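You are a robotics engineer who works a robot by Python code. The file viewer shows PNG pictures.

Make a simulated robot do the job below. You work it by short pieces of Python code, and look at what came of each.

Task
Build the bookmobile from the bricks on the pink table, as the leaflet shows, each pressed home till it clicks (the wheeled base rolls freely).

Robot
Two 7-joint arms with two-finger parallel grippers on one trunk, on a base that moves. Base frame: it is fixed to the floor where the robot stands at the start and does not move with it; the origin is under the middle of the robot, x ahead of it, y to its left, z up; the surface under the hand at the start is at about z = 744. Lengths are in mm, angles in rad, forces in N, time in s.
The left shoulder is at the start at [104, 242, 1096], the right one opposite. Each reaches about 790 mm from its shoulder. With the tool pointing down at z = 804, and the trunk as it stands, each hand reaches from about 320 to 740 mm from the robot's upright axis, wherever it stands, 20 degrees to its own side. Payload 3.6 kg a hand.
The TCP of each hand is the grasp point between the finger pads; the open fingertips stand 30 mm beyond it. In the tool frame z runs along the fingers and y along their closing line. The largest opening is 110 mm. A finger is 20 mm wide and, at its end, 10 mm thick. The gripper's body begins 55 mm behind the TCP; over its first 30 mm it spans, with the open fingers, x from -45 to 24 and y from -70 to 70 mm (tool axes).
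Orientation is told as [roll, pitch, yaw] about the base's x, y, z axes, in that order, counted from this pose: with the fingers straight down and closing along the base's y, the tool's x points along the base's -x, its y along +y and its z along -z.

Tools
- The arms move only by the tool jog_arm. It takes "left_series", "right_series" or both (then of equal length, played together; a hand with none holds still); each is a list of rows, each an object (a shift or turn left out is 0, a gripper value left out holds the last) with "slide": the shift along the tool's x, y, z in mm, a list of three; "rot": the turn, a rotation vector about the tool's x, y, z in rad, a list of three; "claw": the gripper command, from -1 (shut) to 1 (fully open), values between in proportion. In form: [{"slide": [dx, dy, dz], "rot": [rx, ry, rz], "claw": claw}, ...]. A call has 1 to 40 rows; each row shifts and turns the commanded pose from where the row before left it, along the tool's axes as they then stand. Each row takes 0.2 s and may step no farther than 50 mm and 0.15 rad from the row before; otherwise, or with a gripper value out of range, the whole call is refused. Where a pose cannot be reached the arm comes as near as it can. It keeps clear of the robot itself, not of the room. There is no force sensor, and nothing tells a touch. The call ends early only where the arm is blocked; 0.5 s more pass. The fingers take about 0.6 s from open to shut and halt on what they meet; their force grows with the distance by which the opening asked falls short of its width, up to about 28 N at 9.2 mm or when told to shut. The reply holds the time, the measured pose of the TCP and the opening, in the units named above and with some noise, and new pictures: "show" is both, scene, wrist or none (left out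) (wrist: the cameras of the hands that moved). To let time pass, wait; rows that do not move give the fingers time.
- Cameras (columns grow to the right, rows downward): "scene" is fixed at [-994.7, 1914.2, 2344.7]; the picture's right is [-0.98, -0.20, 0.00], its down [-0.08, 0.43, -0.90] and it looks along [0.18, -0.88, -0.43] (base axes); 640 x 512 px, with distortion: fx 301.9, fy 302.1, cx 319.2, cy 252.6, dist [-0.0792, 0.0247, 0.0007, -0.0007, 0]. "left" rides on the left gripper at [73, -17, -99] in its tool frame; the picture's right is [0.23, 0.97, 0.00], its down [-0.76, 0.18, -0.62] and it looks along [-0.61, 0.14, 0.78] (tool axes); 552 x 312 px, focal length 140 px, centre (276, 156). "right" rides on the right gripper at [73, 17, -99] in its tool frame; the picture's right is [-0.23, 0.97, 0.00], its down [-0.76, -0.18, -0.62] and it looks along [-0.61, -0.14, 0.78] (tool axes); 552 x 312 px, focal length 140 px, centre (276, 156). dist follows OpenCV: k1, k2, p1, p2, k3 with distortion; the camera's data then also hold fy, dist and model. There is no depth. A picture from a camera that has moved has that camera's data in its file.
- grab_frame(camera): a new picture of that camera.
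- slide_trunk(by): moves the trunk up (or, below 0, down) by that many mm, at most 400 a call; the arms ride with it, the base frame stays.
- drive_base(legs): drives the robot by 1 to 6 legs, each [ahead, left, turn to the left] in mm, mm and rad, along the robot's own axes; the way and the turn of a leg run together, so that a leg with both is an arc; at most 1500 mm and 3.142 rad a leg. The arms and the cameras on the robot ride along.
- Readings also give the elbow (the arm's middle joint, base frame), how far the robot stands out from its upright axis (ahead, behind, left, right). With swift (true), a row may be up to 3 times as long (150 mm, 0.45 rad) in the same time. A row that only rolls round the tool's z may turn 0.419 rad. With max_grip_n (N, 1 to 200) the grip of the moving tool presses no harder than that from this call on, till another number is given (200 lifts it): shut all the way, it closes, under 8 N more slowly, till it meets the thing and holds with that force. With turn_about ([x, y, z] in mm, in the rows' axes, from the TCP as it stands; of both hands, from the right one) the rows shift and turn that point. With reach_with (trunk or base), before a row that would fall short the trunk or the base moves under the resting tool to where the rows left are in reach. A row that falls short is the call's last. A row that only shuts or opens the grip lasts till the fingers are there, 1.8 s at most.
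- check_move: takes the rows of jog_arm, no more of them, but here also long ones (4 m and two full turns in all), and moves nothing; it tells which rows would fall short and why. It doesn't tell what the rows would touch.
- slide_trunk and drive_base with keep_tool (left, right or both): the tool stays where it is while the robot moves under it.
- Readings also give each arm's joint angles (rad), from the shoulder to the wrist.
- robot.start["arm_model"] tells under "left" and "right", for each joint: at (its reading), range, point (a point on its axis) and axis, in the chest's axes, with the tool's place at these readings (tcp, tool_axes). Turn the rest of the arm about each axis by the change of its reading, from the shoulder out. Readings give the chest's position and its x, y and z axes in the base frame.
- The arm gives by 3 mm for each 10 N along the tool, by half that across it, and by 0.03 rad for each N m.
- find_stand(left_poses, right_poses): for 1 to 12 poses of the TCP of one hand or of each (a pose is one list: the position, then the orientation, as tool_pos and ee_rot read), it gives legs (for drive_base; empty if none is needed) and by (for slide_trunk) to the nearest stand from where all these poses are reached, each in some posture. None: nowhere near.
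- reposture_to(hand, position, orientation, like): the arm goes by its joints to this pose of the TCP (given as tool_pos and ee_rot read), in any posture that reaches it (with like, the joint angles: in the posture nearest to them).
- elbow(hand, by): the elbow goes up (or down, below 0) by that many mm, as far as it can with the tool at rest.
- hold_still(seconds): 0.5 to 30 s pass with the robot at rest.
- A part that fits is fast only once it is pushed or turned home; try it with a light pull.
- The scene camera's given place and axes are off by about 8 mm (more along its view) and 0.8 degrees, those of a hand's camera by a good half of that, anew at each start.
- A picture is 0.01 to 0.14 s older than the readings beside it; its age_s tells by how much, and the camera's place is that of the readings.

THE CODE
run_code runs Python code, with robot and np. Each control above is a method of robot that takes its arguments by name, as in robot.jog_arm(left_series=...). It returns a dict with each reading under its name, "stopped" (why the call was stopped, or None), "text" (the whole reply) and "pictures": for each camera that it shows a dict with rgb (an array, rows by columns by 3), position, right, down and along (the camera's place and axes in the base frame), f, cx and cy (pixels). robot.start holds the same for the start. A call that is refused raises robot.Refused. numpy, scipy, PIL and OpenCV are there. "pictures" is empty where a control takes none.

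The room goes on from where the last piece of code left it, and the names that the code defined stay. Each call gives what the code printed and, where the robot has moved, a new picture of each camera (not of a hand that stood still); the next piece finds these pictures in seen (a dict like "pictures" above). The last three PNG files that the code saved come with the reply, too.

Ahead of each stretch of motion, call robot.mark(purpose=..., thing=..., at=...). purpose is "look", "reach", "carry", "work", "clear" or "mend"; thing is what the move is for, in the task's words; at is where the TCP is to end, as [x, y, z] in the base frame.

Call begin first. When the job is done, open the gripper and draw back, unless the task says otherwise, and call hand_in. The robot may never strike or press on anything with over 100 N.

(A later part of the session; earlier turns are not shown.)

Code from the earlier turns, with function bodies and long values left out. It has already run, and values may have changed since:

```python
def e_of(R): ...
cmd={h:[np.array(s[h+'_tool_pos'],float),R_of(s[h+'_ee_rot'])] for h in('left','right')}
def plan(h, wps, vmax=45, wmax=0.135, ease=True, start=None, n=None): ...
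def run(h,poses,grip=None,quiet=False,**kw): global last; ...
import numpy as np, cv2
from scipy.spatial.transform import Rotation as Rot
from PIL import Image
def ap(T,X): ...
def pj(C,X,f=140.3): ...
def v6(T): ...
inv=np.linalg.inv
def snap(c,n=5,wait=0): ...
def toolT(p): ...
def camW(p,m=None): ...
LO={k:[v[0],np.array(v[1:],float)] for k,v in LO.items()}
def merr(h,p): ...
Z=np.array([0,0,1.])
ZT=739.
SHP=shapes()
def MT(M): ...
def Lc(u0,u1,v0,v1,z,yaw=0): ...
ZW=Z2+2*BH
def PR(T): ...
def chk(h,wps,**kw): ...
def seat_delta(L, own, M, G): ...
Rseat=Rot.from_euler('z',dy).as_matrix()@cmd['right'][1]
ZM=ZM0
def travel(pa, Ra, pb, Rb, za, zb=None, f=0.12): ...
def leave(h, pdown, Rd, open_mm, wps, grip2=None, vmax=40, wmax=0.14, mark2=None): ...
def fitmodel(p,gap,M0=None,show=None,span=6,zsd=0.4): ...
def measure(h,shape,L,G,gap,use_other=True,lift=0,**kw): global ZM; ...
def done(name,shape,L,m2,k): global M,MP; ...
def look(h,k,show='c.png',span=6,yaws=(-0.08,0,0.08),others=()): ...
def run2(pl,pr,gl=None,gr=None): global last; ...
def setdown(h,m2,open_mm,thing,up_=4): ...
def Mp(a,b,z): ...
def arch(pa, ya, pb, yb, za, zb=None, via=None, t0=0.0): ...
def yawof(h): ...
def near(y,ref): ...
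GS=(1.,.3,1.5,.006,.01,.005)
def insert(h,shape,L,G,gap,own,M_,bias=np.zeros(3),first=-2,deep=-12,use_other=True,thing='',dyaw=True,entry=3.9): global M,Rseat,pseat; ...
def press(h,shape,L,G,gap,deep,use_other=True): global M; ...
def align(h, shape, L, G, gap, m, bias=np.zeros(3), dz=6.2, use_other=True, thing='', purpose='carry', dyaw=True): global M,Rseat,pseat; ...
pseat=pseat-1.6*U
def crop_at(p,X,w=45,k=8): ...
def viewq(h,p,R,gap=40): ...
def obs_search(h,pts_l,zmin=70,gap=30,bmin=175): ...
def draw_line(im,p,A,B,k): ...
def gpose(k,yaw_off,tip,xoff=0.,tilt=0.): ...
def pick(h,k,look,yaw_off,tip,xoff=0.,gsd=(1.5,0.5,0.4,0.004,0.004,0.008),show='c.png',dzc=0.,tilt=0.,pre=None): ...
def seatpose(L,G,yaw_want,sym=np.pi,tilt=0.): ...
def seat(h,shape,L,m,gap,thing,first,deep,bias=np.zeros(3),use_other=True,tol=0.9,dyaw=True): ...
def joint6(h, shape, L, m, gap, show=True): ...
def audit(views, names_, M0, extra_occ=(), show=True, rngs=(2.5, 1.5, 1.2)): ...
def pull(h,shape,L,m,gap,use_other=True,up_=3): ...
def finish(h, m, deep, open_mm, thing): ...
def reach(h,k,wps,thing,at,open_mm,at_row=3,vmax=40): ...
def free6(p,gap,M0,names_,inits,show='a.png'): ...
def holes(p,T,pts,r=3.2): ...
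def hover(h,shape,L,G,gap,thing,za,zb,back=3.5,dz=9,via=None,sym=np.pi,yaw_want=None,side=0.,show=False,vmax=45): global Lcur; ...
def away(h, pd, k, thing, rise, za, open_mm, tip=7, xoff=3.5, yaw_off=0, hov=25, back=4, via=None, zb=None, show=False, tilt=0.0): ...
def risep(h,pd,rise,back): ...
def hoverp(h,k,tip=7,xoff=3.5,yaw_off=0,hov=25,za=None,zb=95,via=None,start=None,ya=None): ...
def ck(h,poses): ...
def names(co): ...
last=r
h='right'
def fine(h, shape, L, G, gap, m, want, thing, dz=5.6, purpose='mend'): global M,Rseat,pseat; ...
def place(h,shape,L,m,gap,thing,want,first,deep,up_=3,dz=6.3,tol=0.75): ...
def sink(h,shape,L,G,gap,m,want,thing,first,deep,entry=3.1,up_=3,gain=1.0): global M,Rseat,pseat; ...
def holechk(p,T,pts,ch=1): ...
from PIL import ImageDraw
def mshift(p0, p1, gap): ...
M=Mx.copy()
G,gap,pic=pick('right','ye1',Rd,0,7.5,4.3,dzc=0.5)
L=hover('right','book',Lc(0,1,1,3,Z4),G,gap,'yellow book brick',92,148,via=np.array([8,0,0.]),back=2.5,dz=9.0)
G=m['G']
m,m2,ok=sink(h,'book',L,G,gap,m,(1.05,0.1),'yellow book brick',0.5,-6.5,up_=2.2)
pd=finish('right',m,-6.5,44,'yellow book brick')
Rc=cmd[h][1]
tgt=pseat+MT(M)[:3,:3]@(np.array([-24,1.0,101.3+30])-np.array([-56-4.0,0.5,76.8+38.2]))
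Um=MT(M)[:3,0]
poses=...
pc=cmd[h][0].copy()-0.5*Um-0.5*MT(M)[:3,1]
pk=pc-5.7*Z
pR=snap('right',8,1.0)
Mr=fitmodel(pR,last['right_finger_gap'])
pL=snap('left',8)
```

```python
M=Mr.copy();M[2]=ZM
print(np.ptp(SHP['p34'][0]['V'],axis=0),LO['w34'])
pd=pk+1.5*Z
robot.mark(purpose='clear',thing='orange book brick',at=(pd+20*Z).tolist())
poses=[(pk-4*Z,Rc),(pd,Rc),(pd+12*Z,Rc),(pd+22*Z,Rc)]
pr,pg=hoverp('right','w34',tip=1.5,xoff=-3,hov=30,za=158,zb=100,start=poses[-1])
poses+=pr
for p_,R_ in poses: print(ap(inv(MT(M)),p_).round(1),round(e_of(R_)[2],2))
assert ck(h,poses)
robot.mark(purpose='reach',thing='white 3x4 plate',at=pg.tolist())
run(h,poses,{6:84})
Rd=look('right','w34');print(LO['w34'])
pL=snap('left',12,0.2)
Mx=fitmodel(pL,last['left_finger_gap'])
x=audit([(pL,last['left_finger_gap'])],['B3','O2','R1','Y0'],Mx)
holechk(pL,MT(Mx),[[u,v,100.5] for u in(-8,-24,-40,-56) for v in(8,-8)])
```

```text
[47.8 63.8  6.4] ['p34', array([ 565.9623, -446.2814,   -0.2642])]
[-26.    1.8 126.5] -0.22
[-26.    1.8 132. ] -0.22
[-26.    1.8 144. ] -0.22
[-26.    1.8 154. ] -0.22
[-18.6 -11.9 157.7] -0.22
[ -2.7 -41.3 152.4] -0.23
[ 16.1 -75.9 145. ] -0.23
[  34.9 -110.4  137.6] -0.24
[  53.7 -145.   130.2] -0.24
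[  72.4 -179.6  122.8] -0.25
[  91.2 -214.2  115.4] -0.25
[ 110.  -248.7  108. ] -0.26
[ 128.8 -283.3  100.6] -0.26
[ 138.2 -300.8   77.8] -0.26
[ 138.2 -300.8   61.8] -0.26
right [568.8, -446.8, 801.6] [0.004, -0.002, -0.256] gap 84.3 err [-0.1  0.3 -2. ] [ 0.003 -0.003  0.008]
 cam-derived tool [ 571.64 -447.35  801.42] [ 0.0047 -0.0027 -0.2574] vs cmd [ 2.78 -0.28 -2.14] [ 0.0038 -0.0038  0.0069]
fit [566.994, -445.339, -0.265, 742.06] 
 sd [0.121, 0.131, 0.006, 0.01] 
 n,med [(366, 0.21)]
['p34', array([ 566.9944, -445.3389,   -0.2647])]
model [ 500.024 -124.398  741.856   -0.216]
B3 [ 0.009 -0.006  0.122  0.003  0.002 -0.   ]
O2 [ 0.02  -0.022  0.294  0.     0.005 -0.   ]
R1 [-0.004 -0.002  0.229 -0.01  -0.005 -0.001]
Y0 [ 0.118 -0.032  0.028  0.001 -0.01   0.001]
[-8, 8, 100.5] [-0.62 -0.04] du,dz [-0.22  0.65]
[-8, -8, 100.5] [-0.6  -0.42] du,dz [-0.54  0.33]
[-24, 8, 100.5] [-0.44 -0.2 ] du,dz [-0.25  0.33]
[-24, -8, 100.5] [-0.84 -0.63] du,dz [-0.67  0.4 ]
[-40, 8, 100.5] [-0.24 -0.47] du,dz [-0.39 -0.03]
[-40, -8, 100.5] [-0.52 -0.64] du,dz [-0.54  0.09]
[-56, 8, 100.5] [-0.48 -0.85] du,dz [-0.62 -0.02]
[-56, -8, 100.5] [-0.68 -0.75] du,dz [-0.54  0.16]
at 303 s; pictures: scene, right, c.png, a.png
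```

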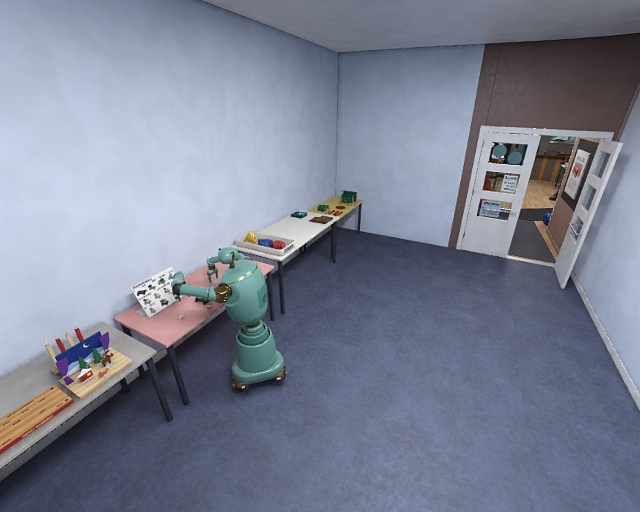

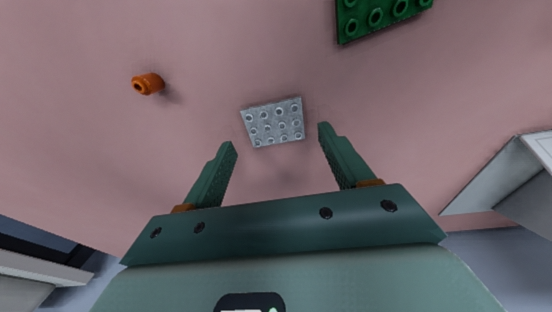

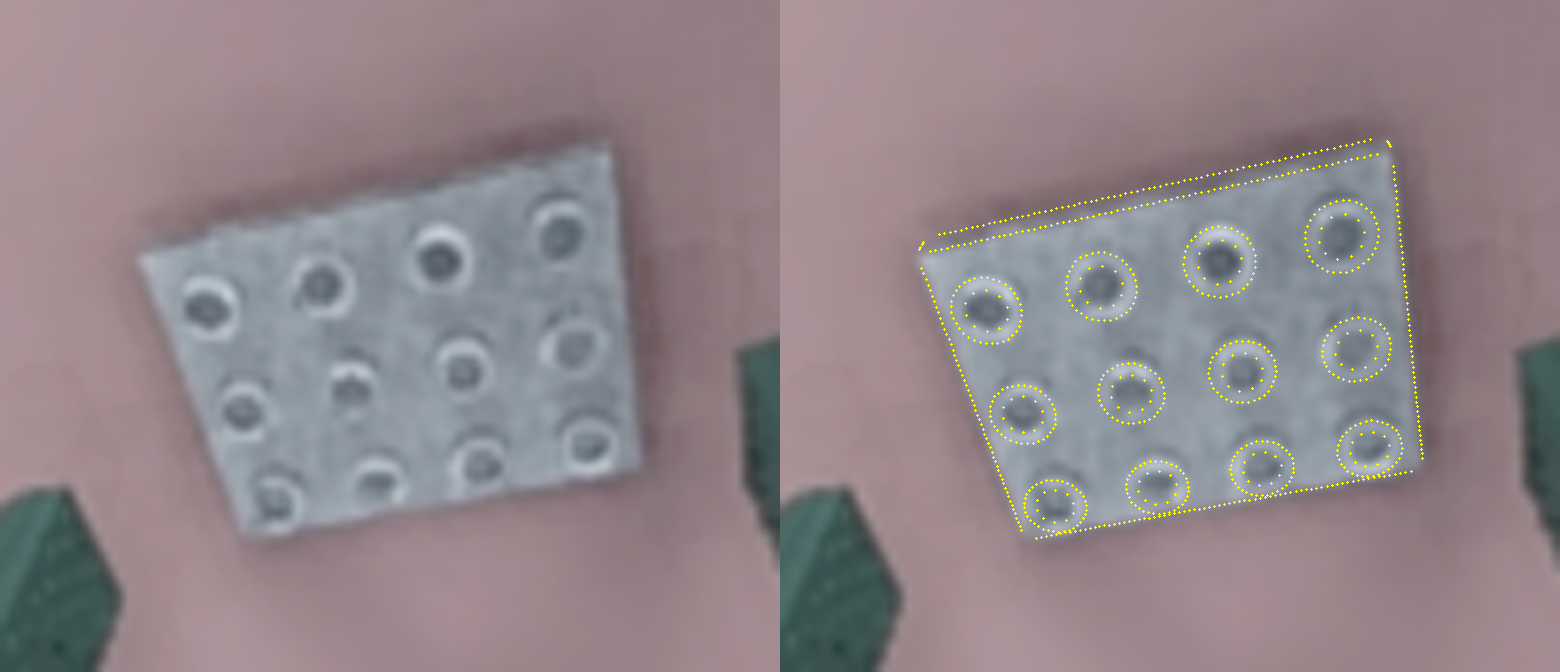

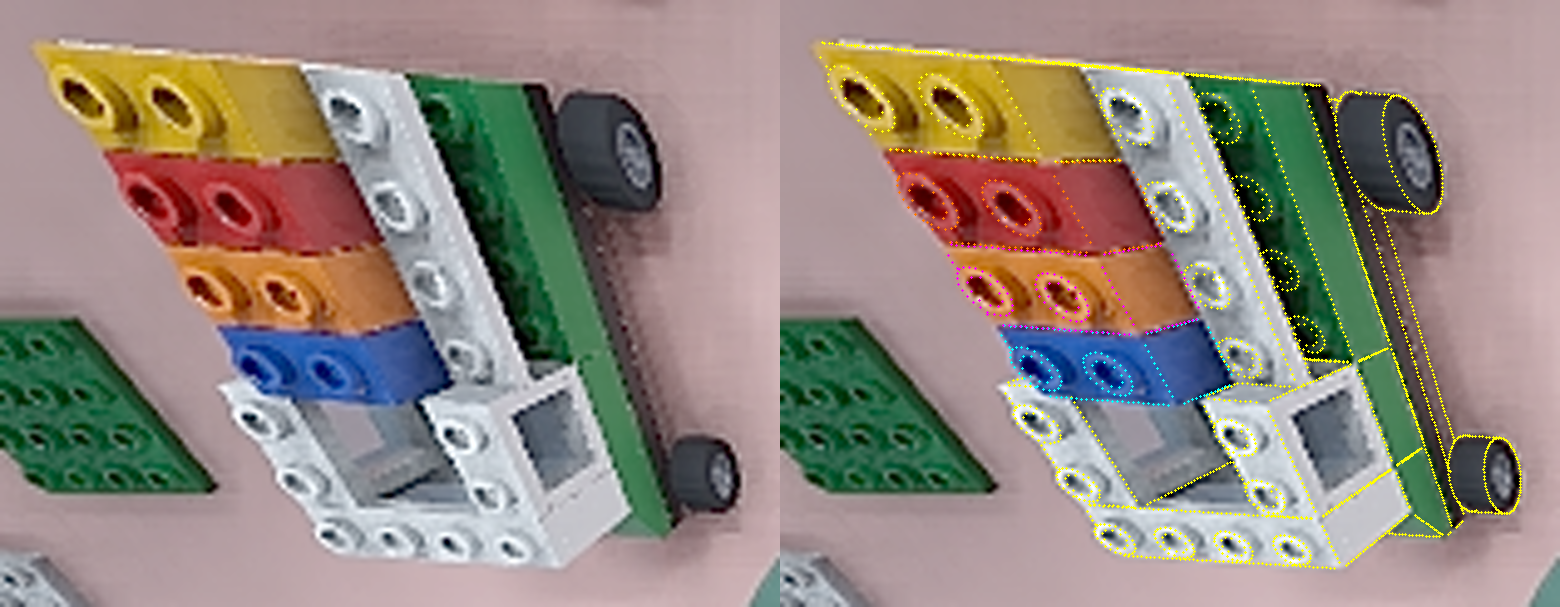

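```python
M=Mx.copy();M[2]=ZM;M[:2]+=[0.6,1.2]
G,gap,pic=pick('right','w34',Rd,0,1.5,-3,dzc=1.9,pre=4)
print(gap,v6(G))
L,ps,Rs=seatpose(Lc(4,7,0,4,ZW),G,M[3],np.pi)
Um=MT(M)[:3,0];pb=ps+11*Z+3.5*Um
ya=yawof(h);yb=near(e_of(Rs)[2],M[3])
w=arch(cmd[h][0],ya,pb,yb,ZT+125,ZT+152,via=-10*Um)
poses=plan(h,w[:-2],42,0.135)
poses=poses[:-1]+plan(h,w[-3:],vmax=16,start=poses[-2])
for p_,R_ in poses: print(ap(inv(MT(M)),p_).round(1),round(e_of(R_)[2],2))
print(ck(h,poses))
```

```text
right [569.7, -445.4, 774.4] [-0.001, 0.002, -0.261] gap 62.6 err [ 1.9  0.5 -1.1] [-0.     0.002  0.004]
 cam-derived tool [ 570.73 -446.3   774.51] [ 0.0013  0.0023 -0.2644] vs cmd [ 2.93 -0.39 -0.95] [0.0018 0.0019 0.0003]
fit [-0.139, 0.098, -0.309, 0.001, -0.001, -0.001] 
 sd [0.175, 0.149, 0.296, 0.004, 0.004, 0.004] 
 n,med [(371, 0.25)]
in hand [ 3.24 -0.46 32.15]
62.6 [ 3.2411 -0.4569 32.1482  0.0013  3.139   0.0019]
[ 134.9 -300.8   49.9] -0.26
[ 134.9 -300.8   84.5] -0.26
[ 130.6 -291.7  119.7] -0.26
[ 114.6 -256.2  128. ] -0.26
[  98.9 -218.9  131.8] -0.25
[  84.1 -181.2  135.6] -0.25
[  70.5 -143.1  139.5] -0.24
[  58.  -104.5  143.4] -0.23
[ 46.8 -65.6 147.3] -0.23
[ 38.4 -32.3 150.7] -0.22
[ 37.1 -27.3 151.2] -0.22
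[ 34.4 -16.2 152. ] -0.22
[ 32.4  -6.9 145.5] -0.22
[ 30.7   0.5 137.9] -0.22
[ 30.7   0.5 132.7] -0.22
True
at 305 s; pictures: scene, right, c.png
```

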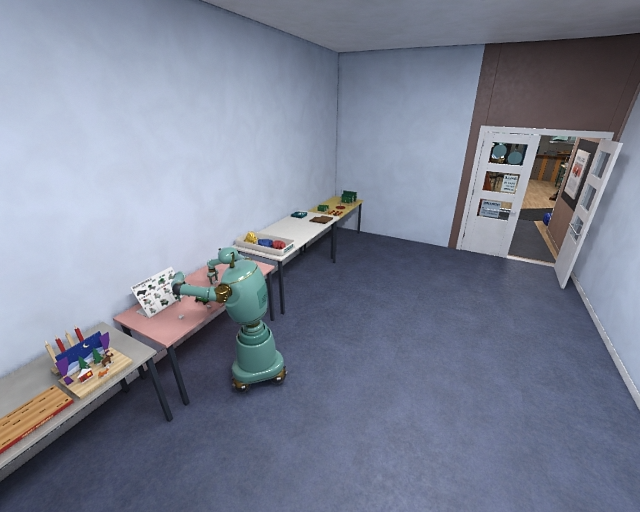

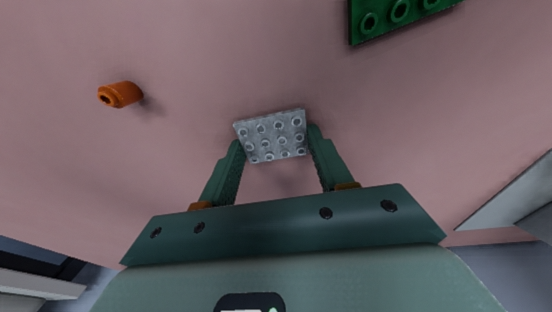

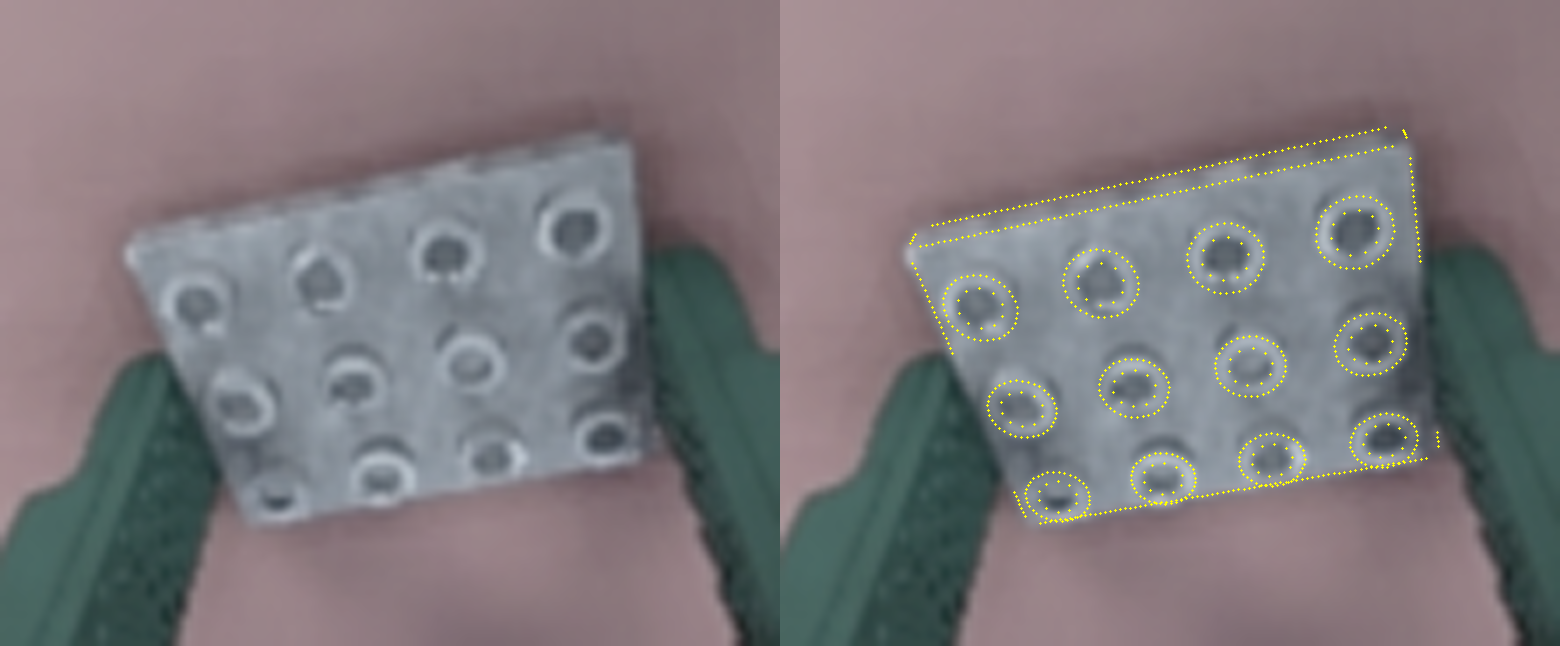

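```python
robot.mark(purpose='carry',thing='white 3x4 plate',at=pb.tolist())
run(h,poses)
m=measure('right','p34',L,G,gap,gsd=(.7,.3,.5,.004,.008,.006))
```

```text
right [530.2, -129.1, 874.3] [0.005, -0.001, -0.212] gap 62.6 err [-0.5  0.3 -0.2] [ 0.005 -0.002  0.005]
 cam-derived tool [ 531.57 -127.98  874.34] [ 0.003  -0.0039 -0.2108] vs cmd [ 0.83  1.37 -0.21] [ 0.0021 -0.0045  0.0064]
dG [ 0.375  0.006 -0.498  0.     0.001  0.   ] dM [-0.195  1.067  0.139 -0.005] other [ 0.451  2.29   0.028 -0.001 -0.    -0.004]
brick vs seat: xyz [ 4.18  0.73 11.13] rot [ 0.0014 -0.006   0.0107]
at 309 s; pictures: scene, right, a.png, b.png
```

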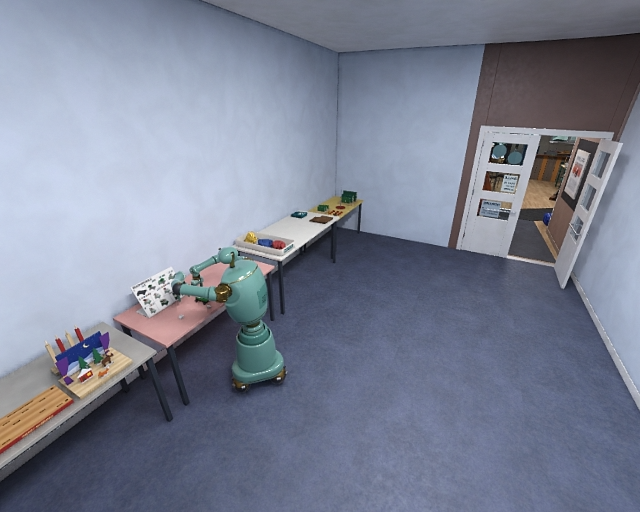

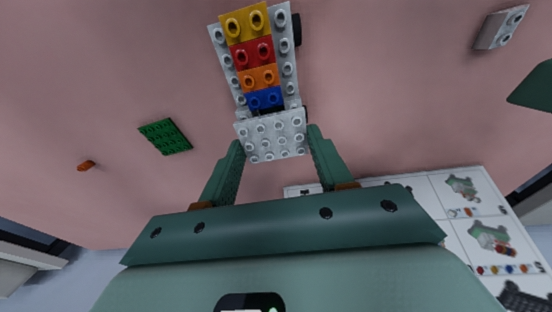

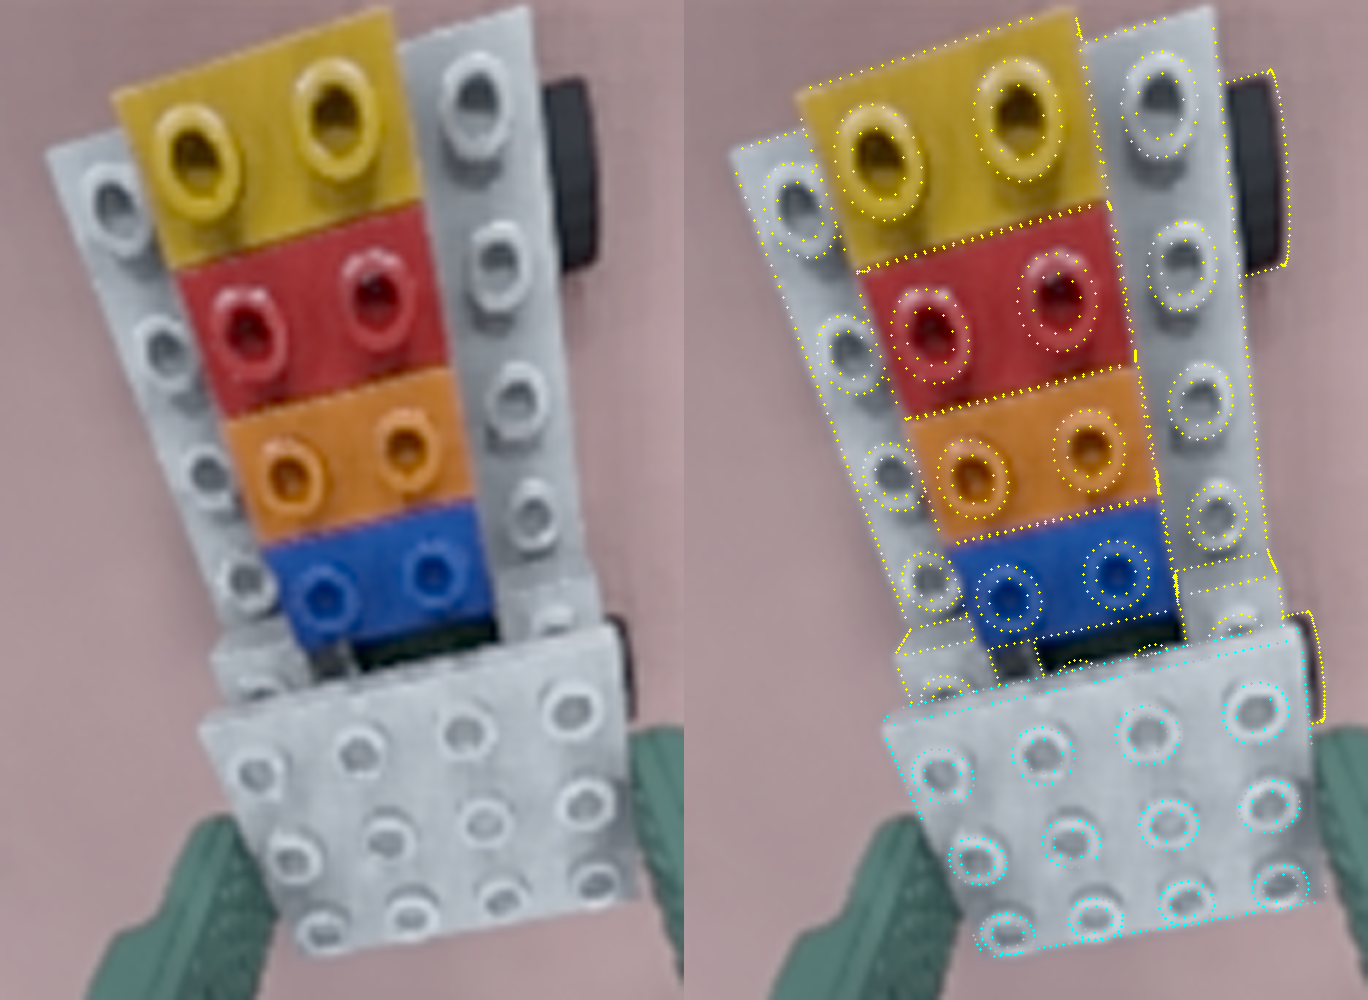

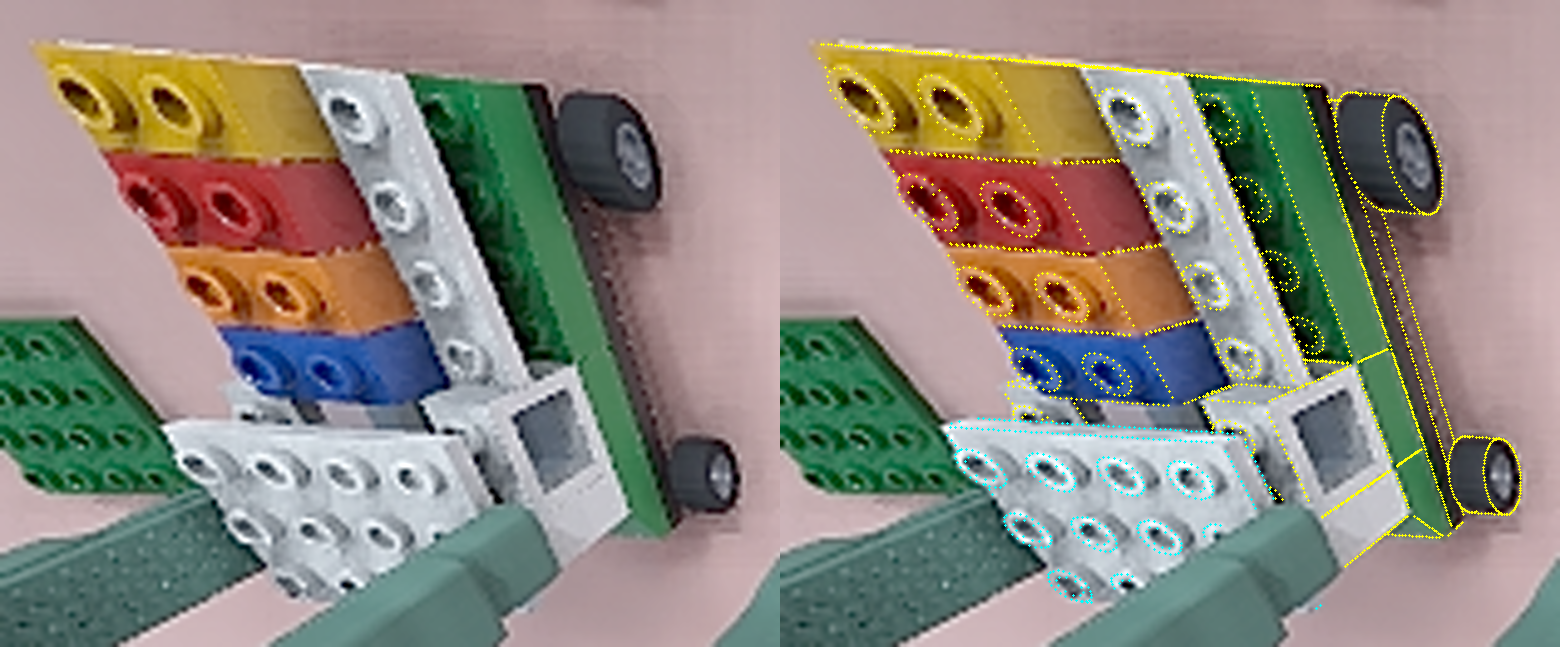

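```python
Um=MT(m['M'])[:3,0];Vm=MT(m['M'])[:3,1]
m=align(h,'p34',L,m['G'],gap,m,bias=0.9*Um,dz=5.8,thing='white 3x4 plate');G=m['G']
```

```text
cam-derived tool [ 528.99 -127.96  869.72] [ 0.0031  0.0004 -0.2251] vs cmd [1.61 1.42 0.5 ] [ 0.0031 -0.0003  0.0028]
dG [ 0.022  0.045 -0.027  0.001 -0.    -0.   ] dM [ 0.19  -0.16   0.809  0.001] other [ 0.643  2.1    0.705 -0.001  0.    -0.004]
brick vs seat: xyz [1.27 0.37 5.89] rot [ 0.0006 -0.002  -0.0043]
at 309 s; pictures: scene, right, a.png, b.png
```

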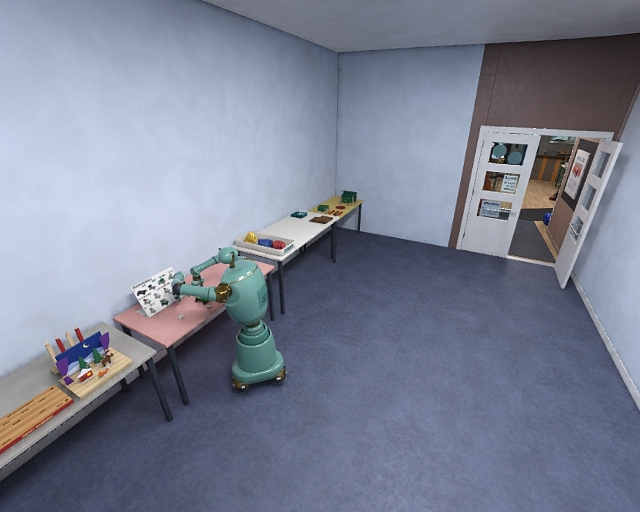

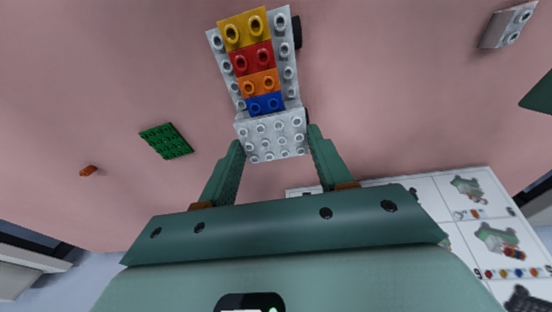

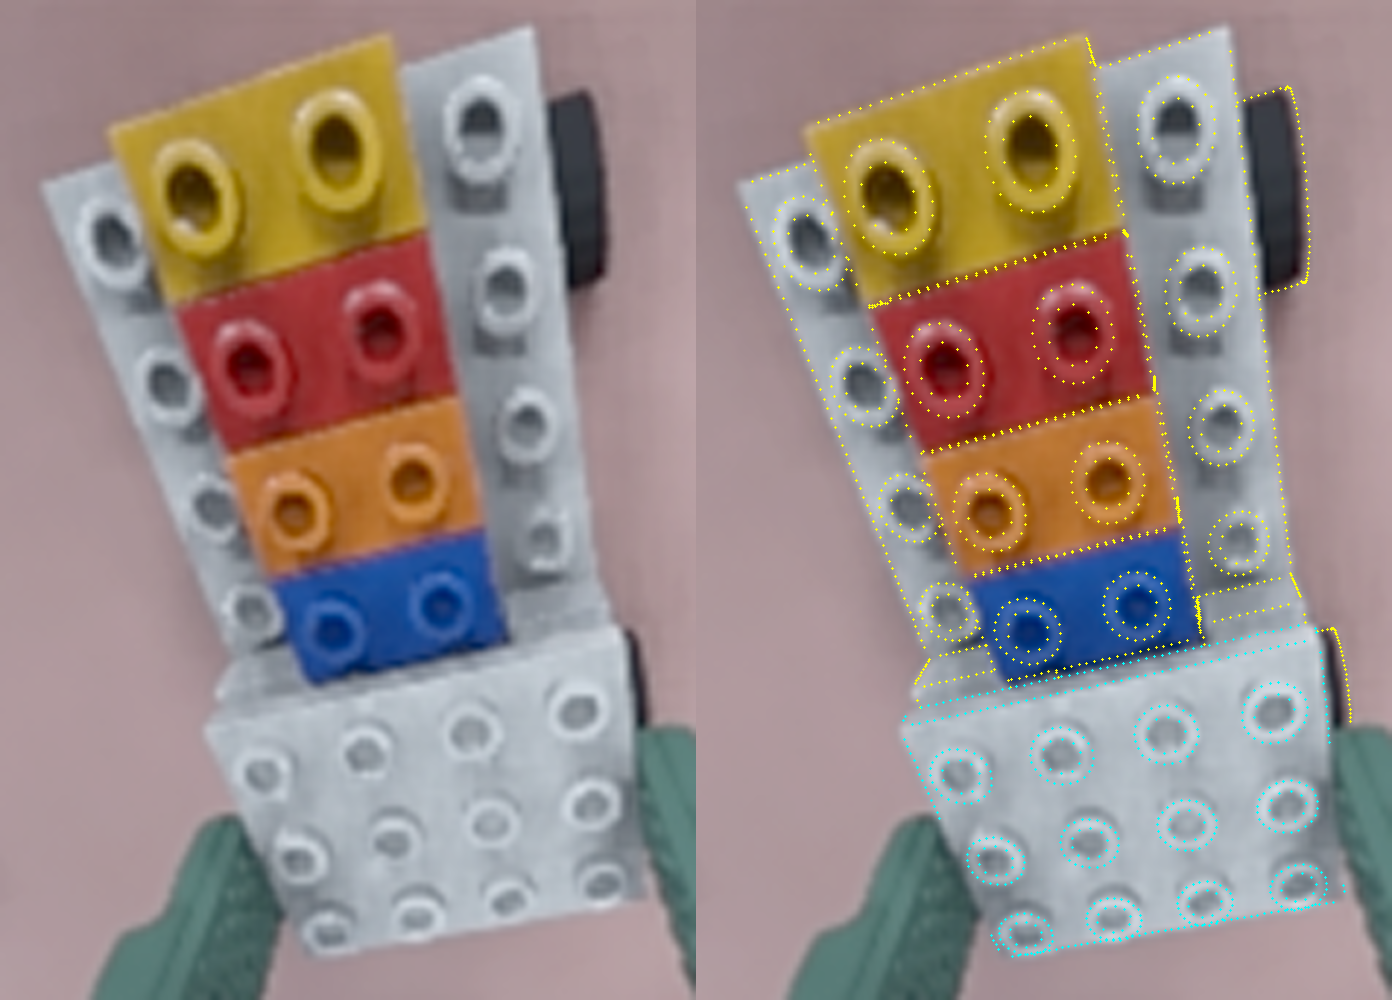

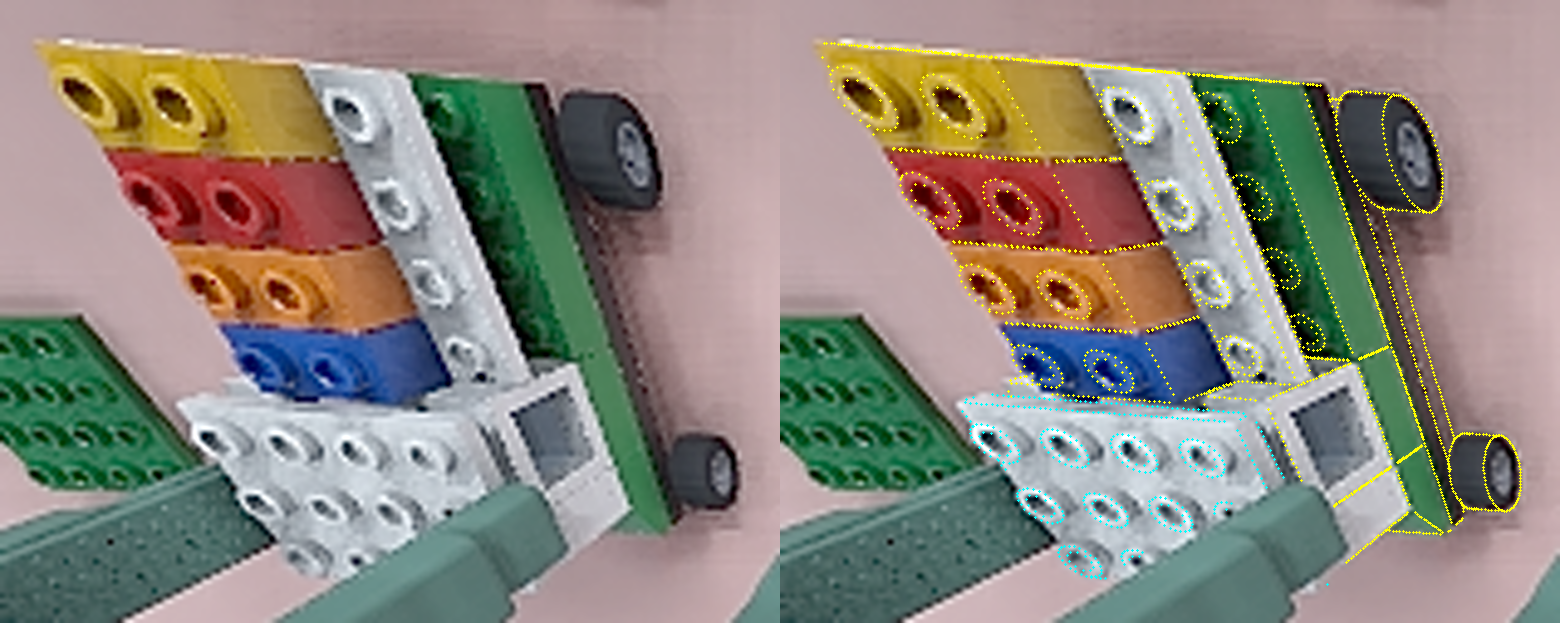

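```python
def sink(h,shape,L,G,gap,m,want,thing,first,deep,entry=3.1,up_=3,gain=1.0,dyaw=0.):
    global M,pseat,Rseat
    Um=MT(M)[:3,0];Vm=MT(M)[:3,1]
    d,dy=seat_delta(L,m['own'],m['M'],m['G']);c=d+want[0]*Um+want[1]*Vm;c[:2]*=gain
    pseat=cmd[h][0]+c;Rseat=Rot.from_euler('z',dy*dyaw).as_matrix()@cmd[h][1];z0=-d[2]
    robot.mark(purpose='work',thing=thing,at=pseat.tolist())
    zs=([6.0] if z0>6.8 else [z0-0.2] if np.linalg.norm(c[:2])>0.6 else [])+[min(z0-0.4,5.2),3.5,1.5]+([first] if first<1.5 else [])
    run(h,[(pseat+z*Z,Rseat) for z in zs],quiet=True);M=m['M'].copy()
    m=measure(h,shape,L,G,gap,True,gsd=GS,rngs=(3,2,1.5,1.2),show=True);m['G0']=G
    print('force',round(m['force'],1));M=m['M']
    if m['v'][2]>entry or np.abs(L[:2,:2]@m['v'][:2]-want).max()>1.5: print('NOT ENTERED');return m,None,False
    m=press(h,shape,L,G,gap,deep)
    if m['v'][2]>=0.9: print('NOT HOME');return m,None,False
    m2,ok=pull(h,shape,L,m,gap,up_=up_);return m,m2,ok
m,m2,ok=sink(h,'p34',L,G,gap,m,(0.1,0.0),'white 3x4 plate',-1,-12,entry=3.6,dyaw=0.8)
```

```text
cam-derived tool [ 527.04 -128.35  867.42] [ 0.011  -0.0014 -0.2284] vs cmd [0.88 1.11 5.09] [ 0.0104 -0.0038 -0.004 ]
dG [ 0.011  0.001 -0.11   0.001  0.001  0.   ] dM [-0.561  0.057  0.36  -0.001] other [-0.531  0.805 -1.37  -0.     0.002 -0.005]
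brick vs seat: xyz [ 0.05 -0.1   4.14] rot [ 0.0079 -0.0024 -0.0073]
force 17.0
NOT ENTERED
at 311 s; pictures: scene, a.png, b.png
```

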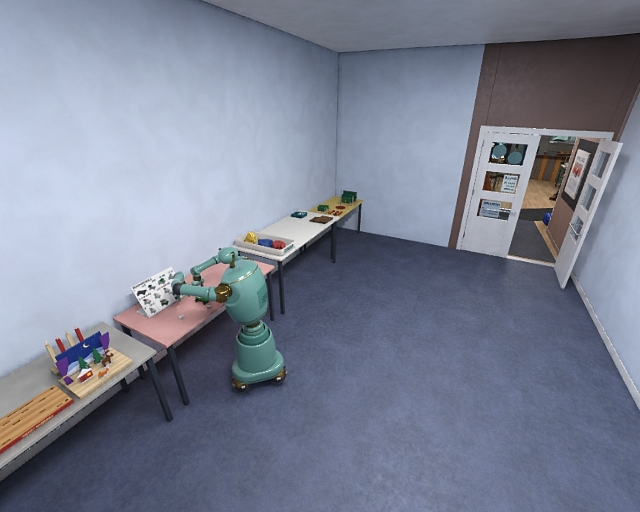

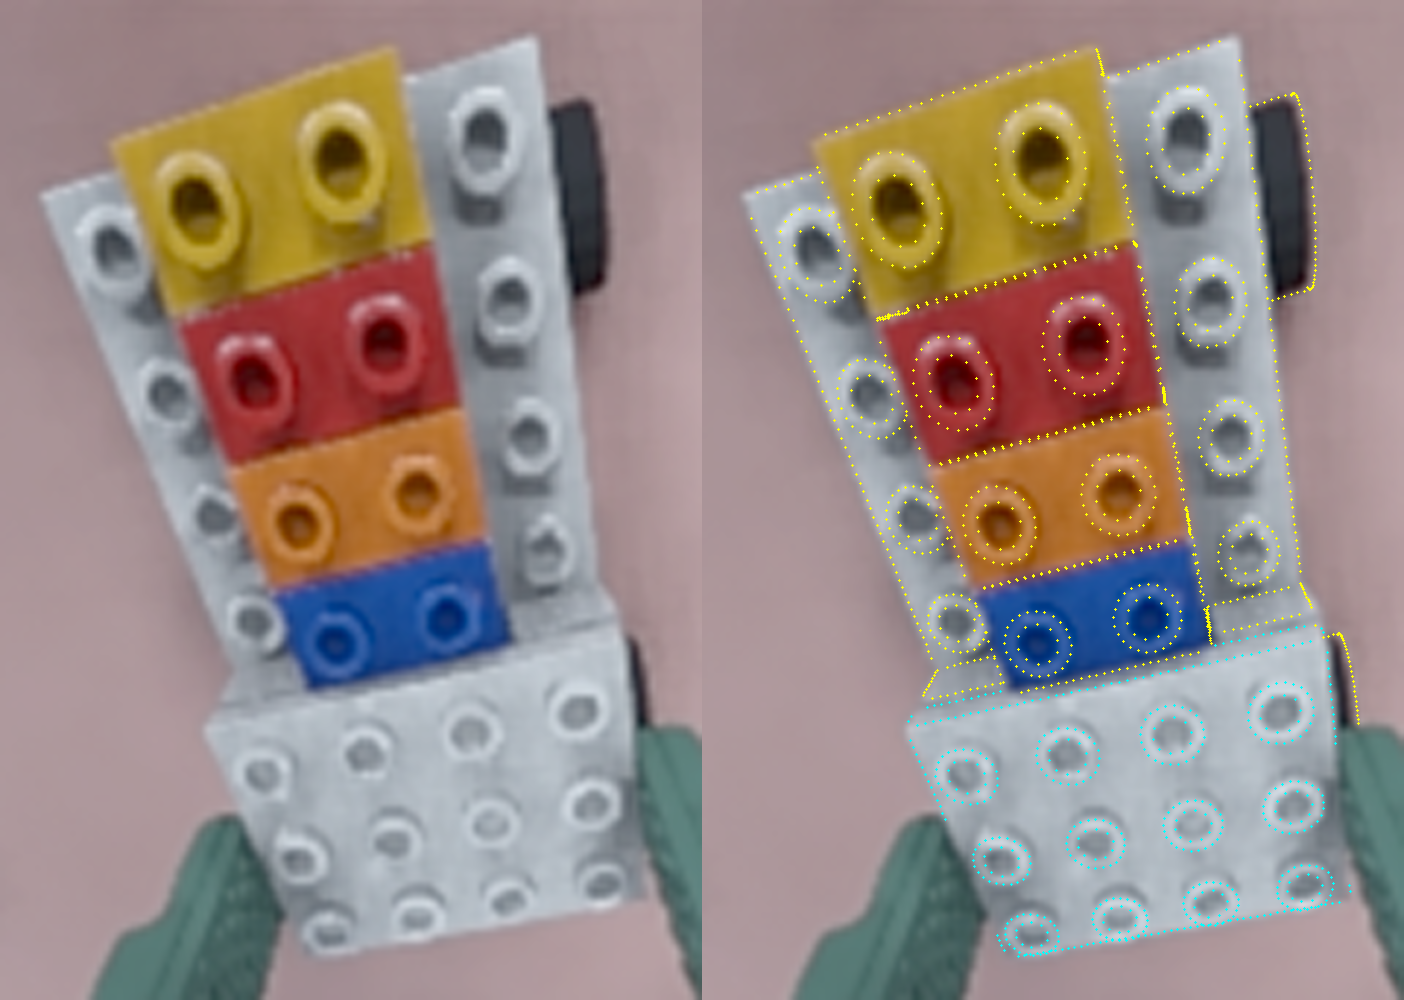

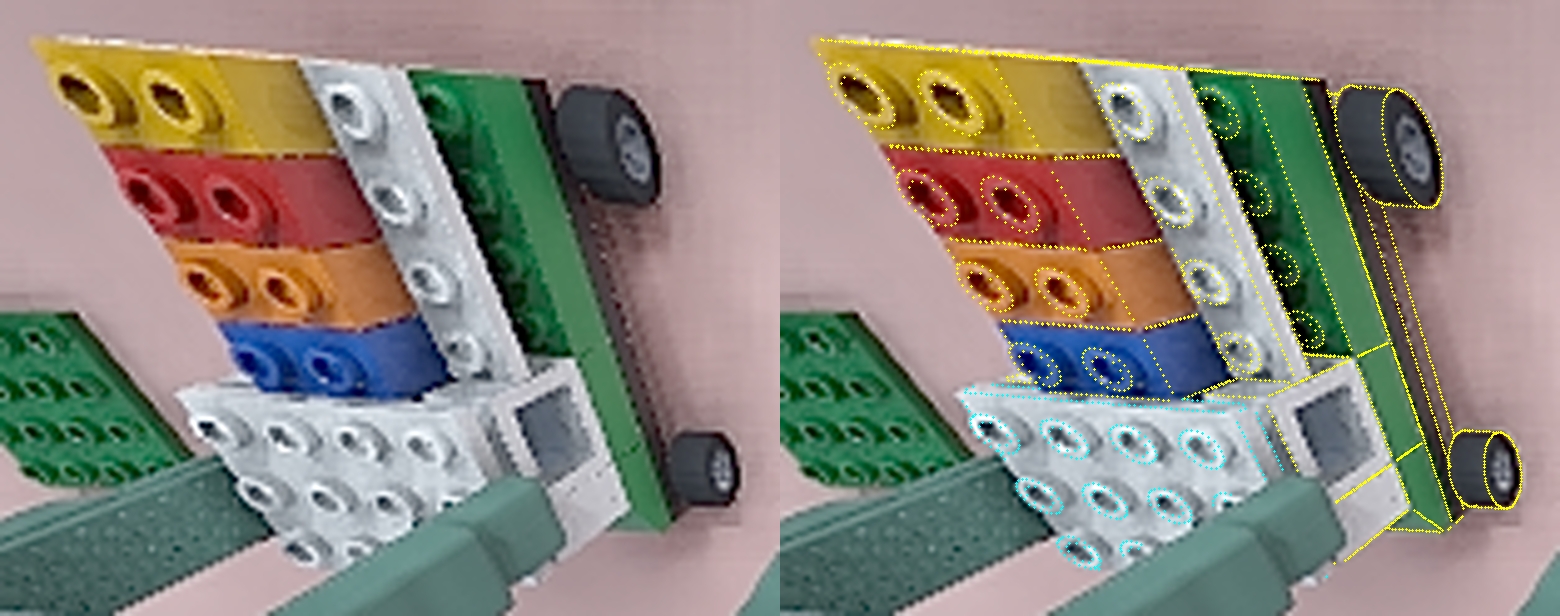

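```python
Um=MT(M)[:3,0];Vm=MT(M)[:3,1];o0=m['oth']
Rseat=Rot.from_euler('z',0.006).as_matrix()@Rseat
p0_=pseat.copy();pseat=pseat+0.55*Vm-0.25*Um
robot.mark(purpose='work',thing='white 3x4 plate',at=pseat.tolist())
run(h,[(p0_+3.4*Z,cmd[h][1]),(pseat+3.4*Z,Rseat),(pseat+3.0*Z,Rseat),(pseat+1.0*Z,Rseat)],quiet=True)
m=measure(h,'p34',L,G,gap,True,gsd=GS,rngs=(3,2,1.5,1.2),show=True);m['G0']=G;M=m['M'];print('force',m['force'])
mshift(o0,m['oth'],last['left_finger_gap'])
```

```text
cam-derived tool [ 527.05 -128.45  867.36] [ 0.008   0.0028 -0.2194] vs cmd [1.01 0.43 3.03] [ 0.0084  0.001  -0.001 ]
dG [ 0.07   0.016 -0.213  0.001  0.     0.001] dM [-0.29  -0.26   0.367  0.001] other [-0.098  0.473 -1.407 -0.001  0.001 -0.004]
brick vs seat: xyz [ 0.13 -0.02  4.2 ] rot [0.0043 0.0006 0.0004]
force 10.11405087181667
model moved [-0.88  0.11] -0.0005
at 312 s; pictures: scene, a.png, b.png
```

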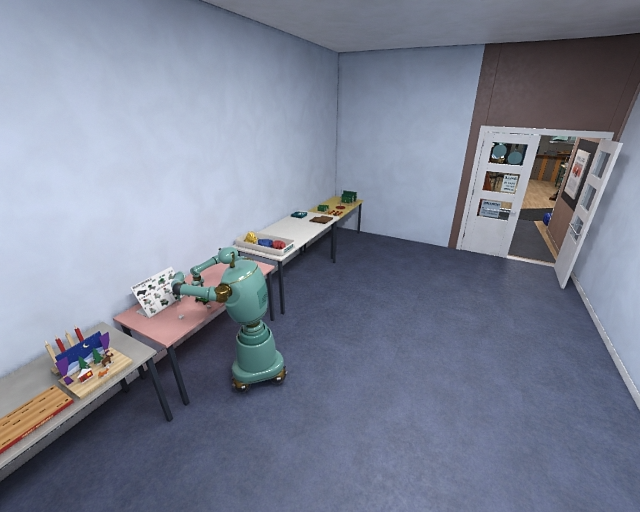

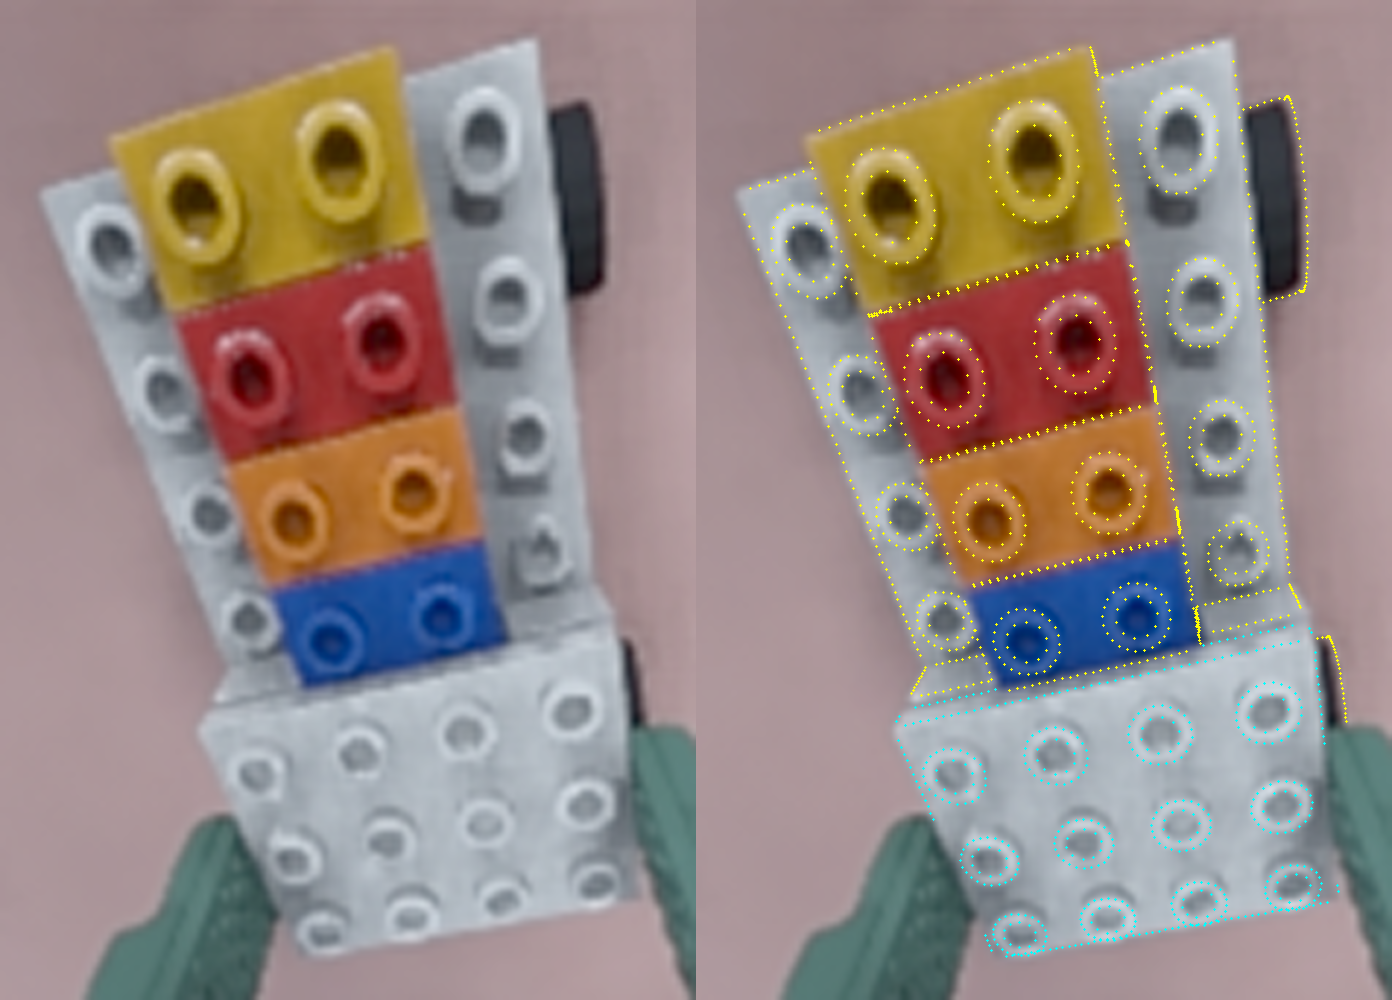

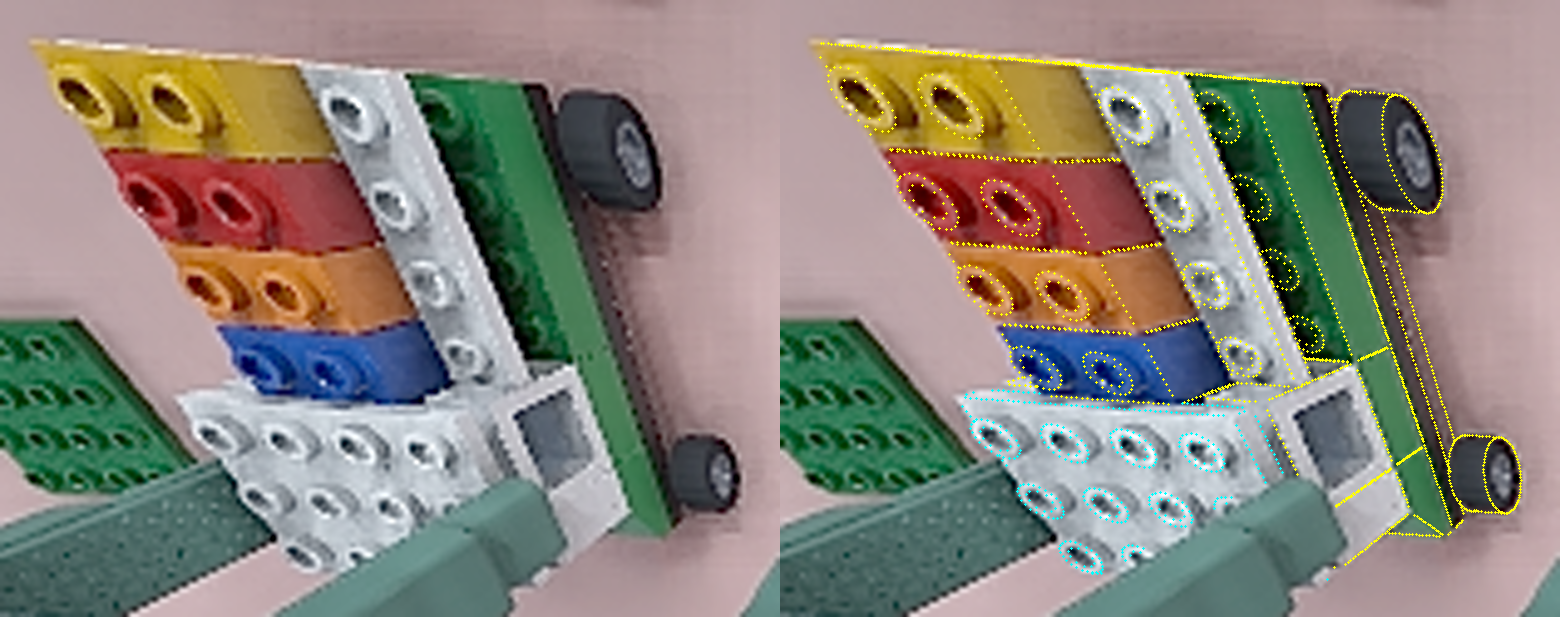

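```python
import io,contextlib
Mp_L=fitmodel(pL,77.6,M0=Mx);Mp_R=fitmodel(pR,5.2,M0=Mr)
def crop(p,T,X,w=28,hh=21,k=18,lines=()):
    C=camW(p);u,v=pj(C,ap(T,np.array(X,float)))[0].astype(int)
    im=Image.fromarray(p['rgb'][v-hh:v+hh,u-w:u+w]).resize((2*w*k//2*1,2*hh*k//2*1),Image.BICUBIC) if False else Image.fromarray(p['rgb'][v-hh:v+hh,u-w:u+w]).resize((2*w*k,2*hh*k),Image.BICUBIC)
    im2=im.copy();d=ImageDraw.Draw(im2)
    for ln in lines:
        P=[tuple((pj(C,ap(T,np.array(q_,float)))[0]-[u-w,v-hh])*k) for q_ in ln];d.line(P,fill=(255,0,0))
    return np.hstack([np.array(im),np.array(im2)])
circ=lambda u,v,z,r=4.7:[(u+r*np.cos(a),v+r*np.sin(a),z) for a in np.linspace(0,2*np.pi,25)]
lines=[[(0,31.9,89.6),(48,31.9,89.6)],[(0,31.9,89.6),(0,31.9,51.2)],[(0,16,89.6),(0,31.9,89.6)],[(32,31.9,89.6),(32,31.9,51.2)],[(0,31.9,51.2),(48,31.9,51.2)]]+[circ(u,v,94.1) for u,v in[(8,24),(24,24),(40,24),(40,8),(-8,24)][:4]]+[circ(-8,24,81.3),circ(-24,24,81.3),[(-32,31.9,76.8),(0,31.9,76.8)]]
a=crop(pL,MT(Mp_L),(20,28,80),w=28,hh=21,k=14,lines=lines);b_=crop(pR,MT(Mp_R),(10,26,88),w=28,hh=21,k=14,lines=lines)
Image.fromarray(np.vstack([a,b_])).save('c.png')
x=audit([(pL,77.6)],['W1','W2','SC'],Mp_L,show=False)
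x=audit([(pR,5.2)],['W1'],Mp_R,show=False)
```

```text
model [ 500.038 -124.421  741.827   -0.216]
model [ 501.051 -123.074  741.768   -0.225]
W1 [-0.011 -0.013  0.085 -0.007  0.006 -0.   ]
W2 [-0.022 -0.018  0.269  0.006  0.    -0.   ]
SC [-0.02  -0.021  0.043 -0.003 -0.006  0.001]
W1 [-0.005  0.043  0.076 -0.024  0.002 -0.001]
at 312 s; pictures: c.png
```

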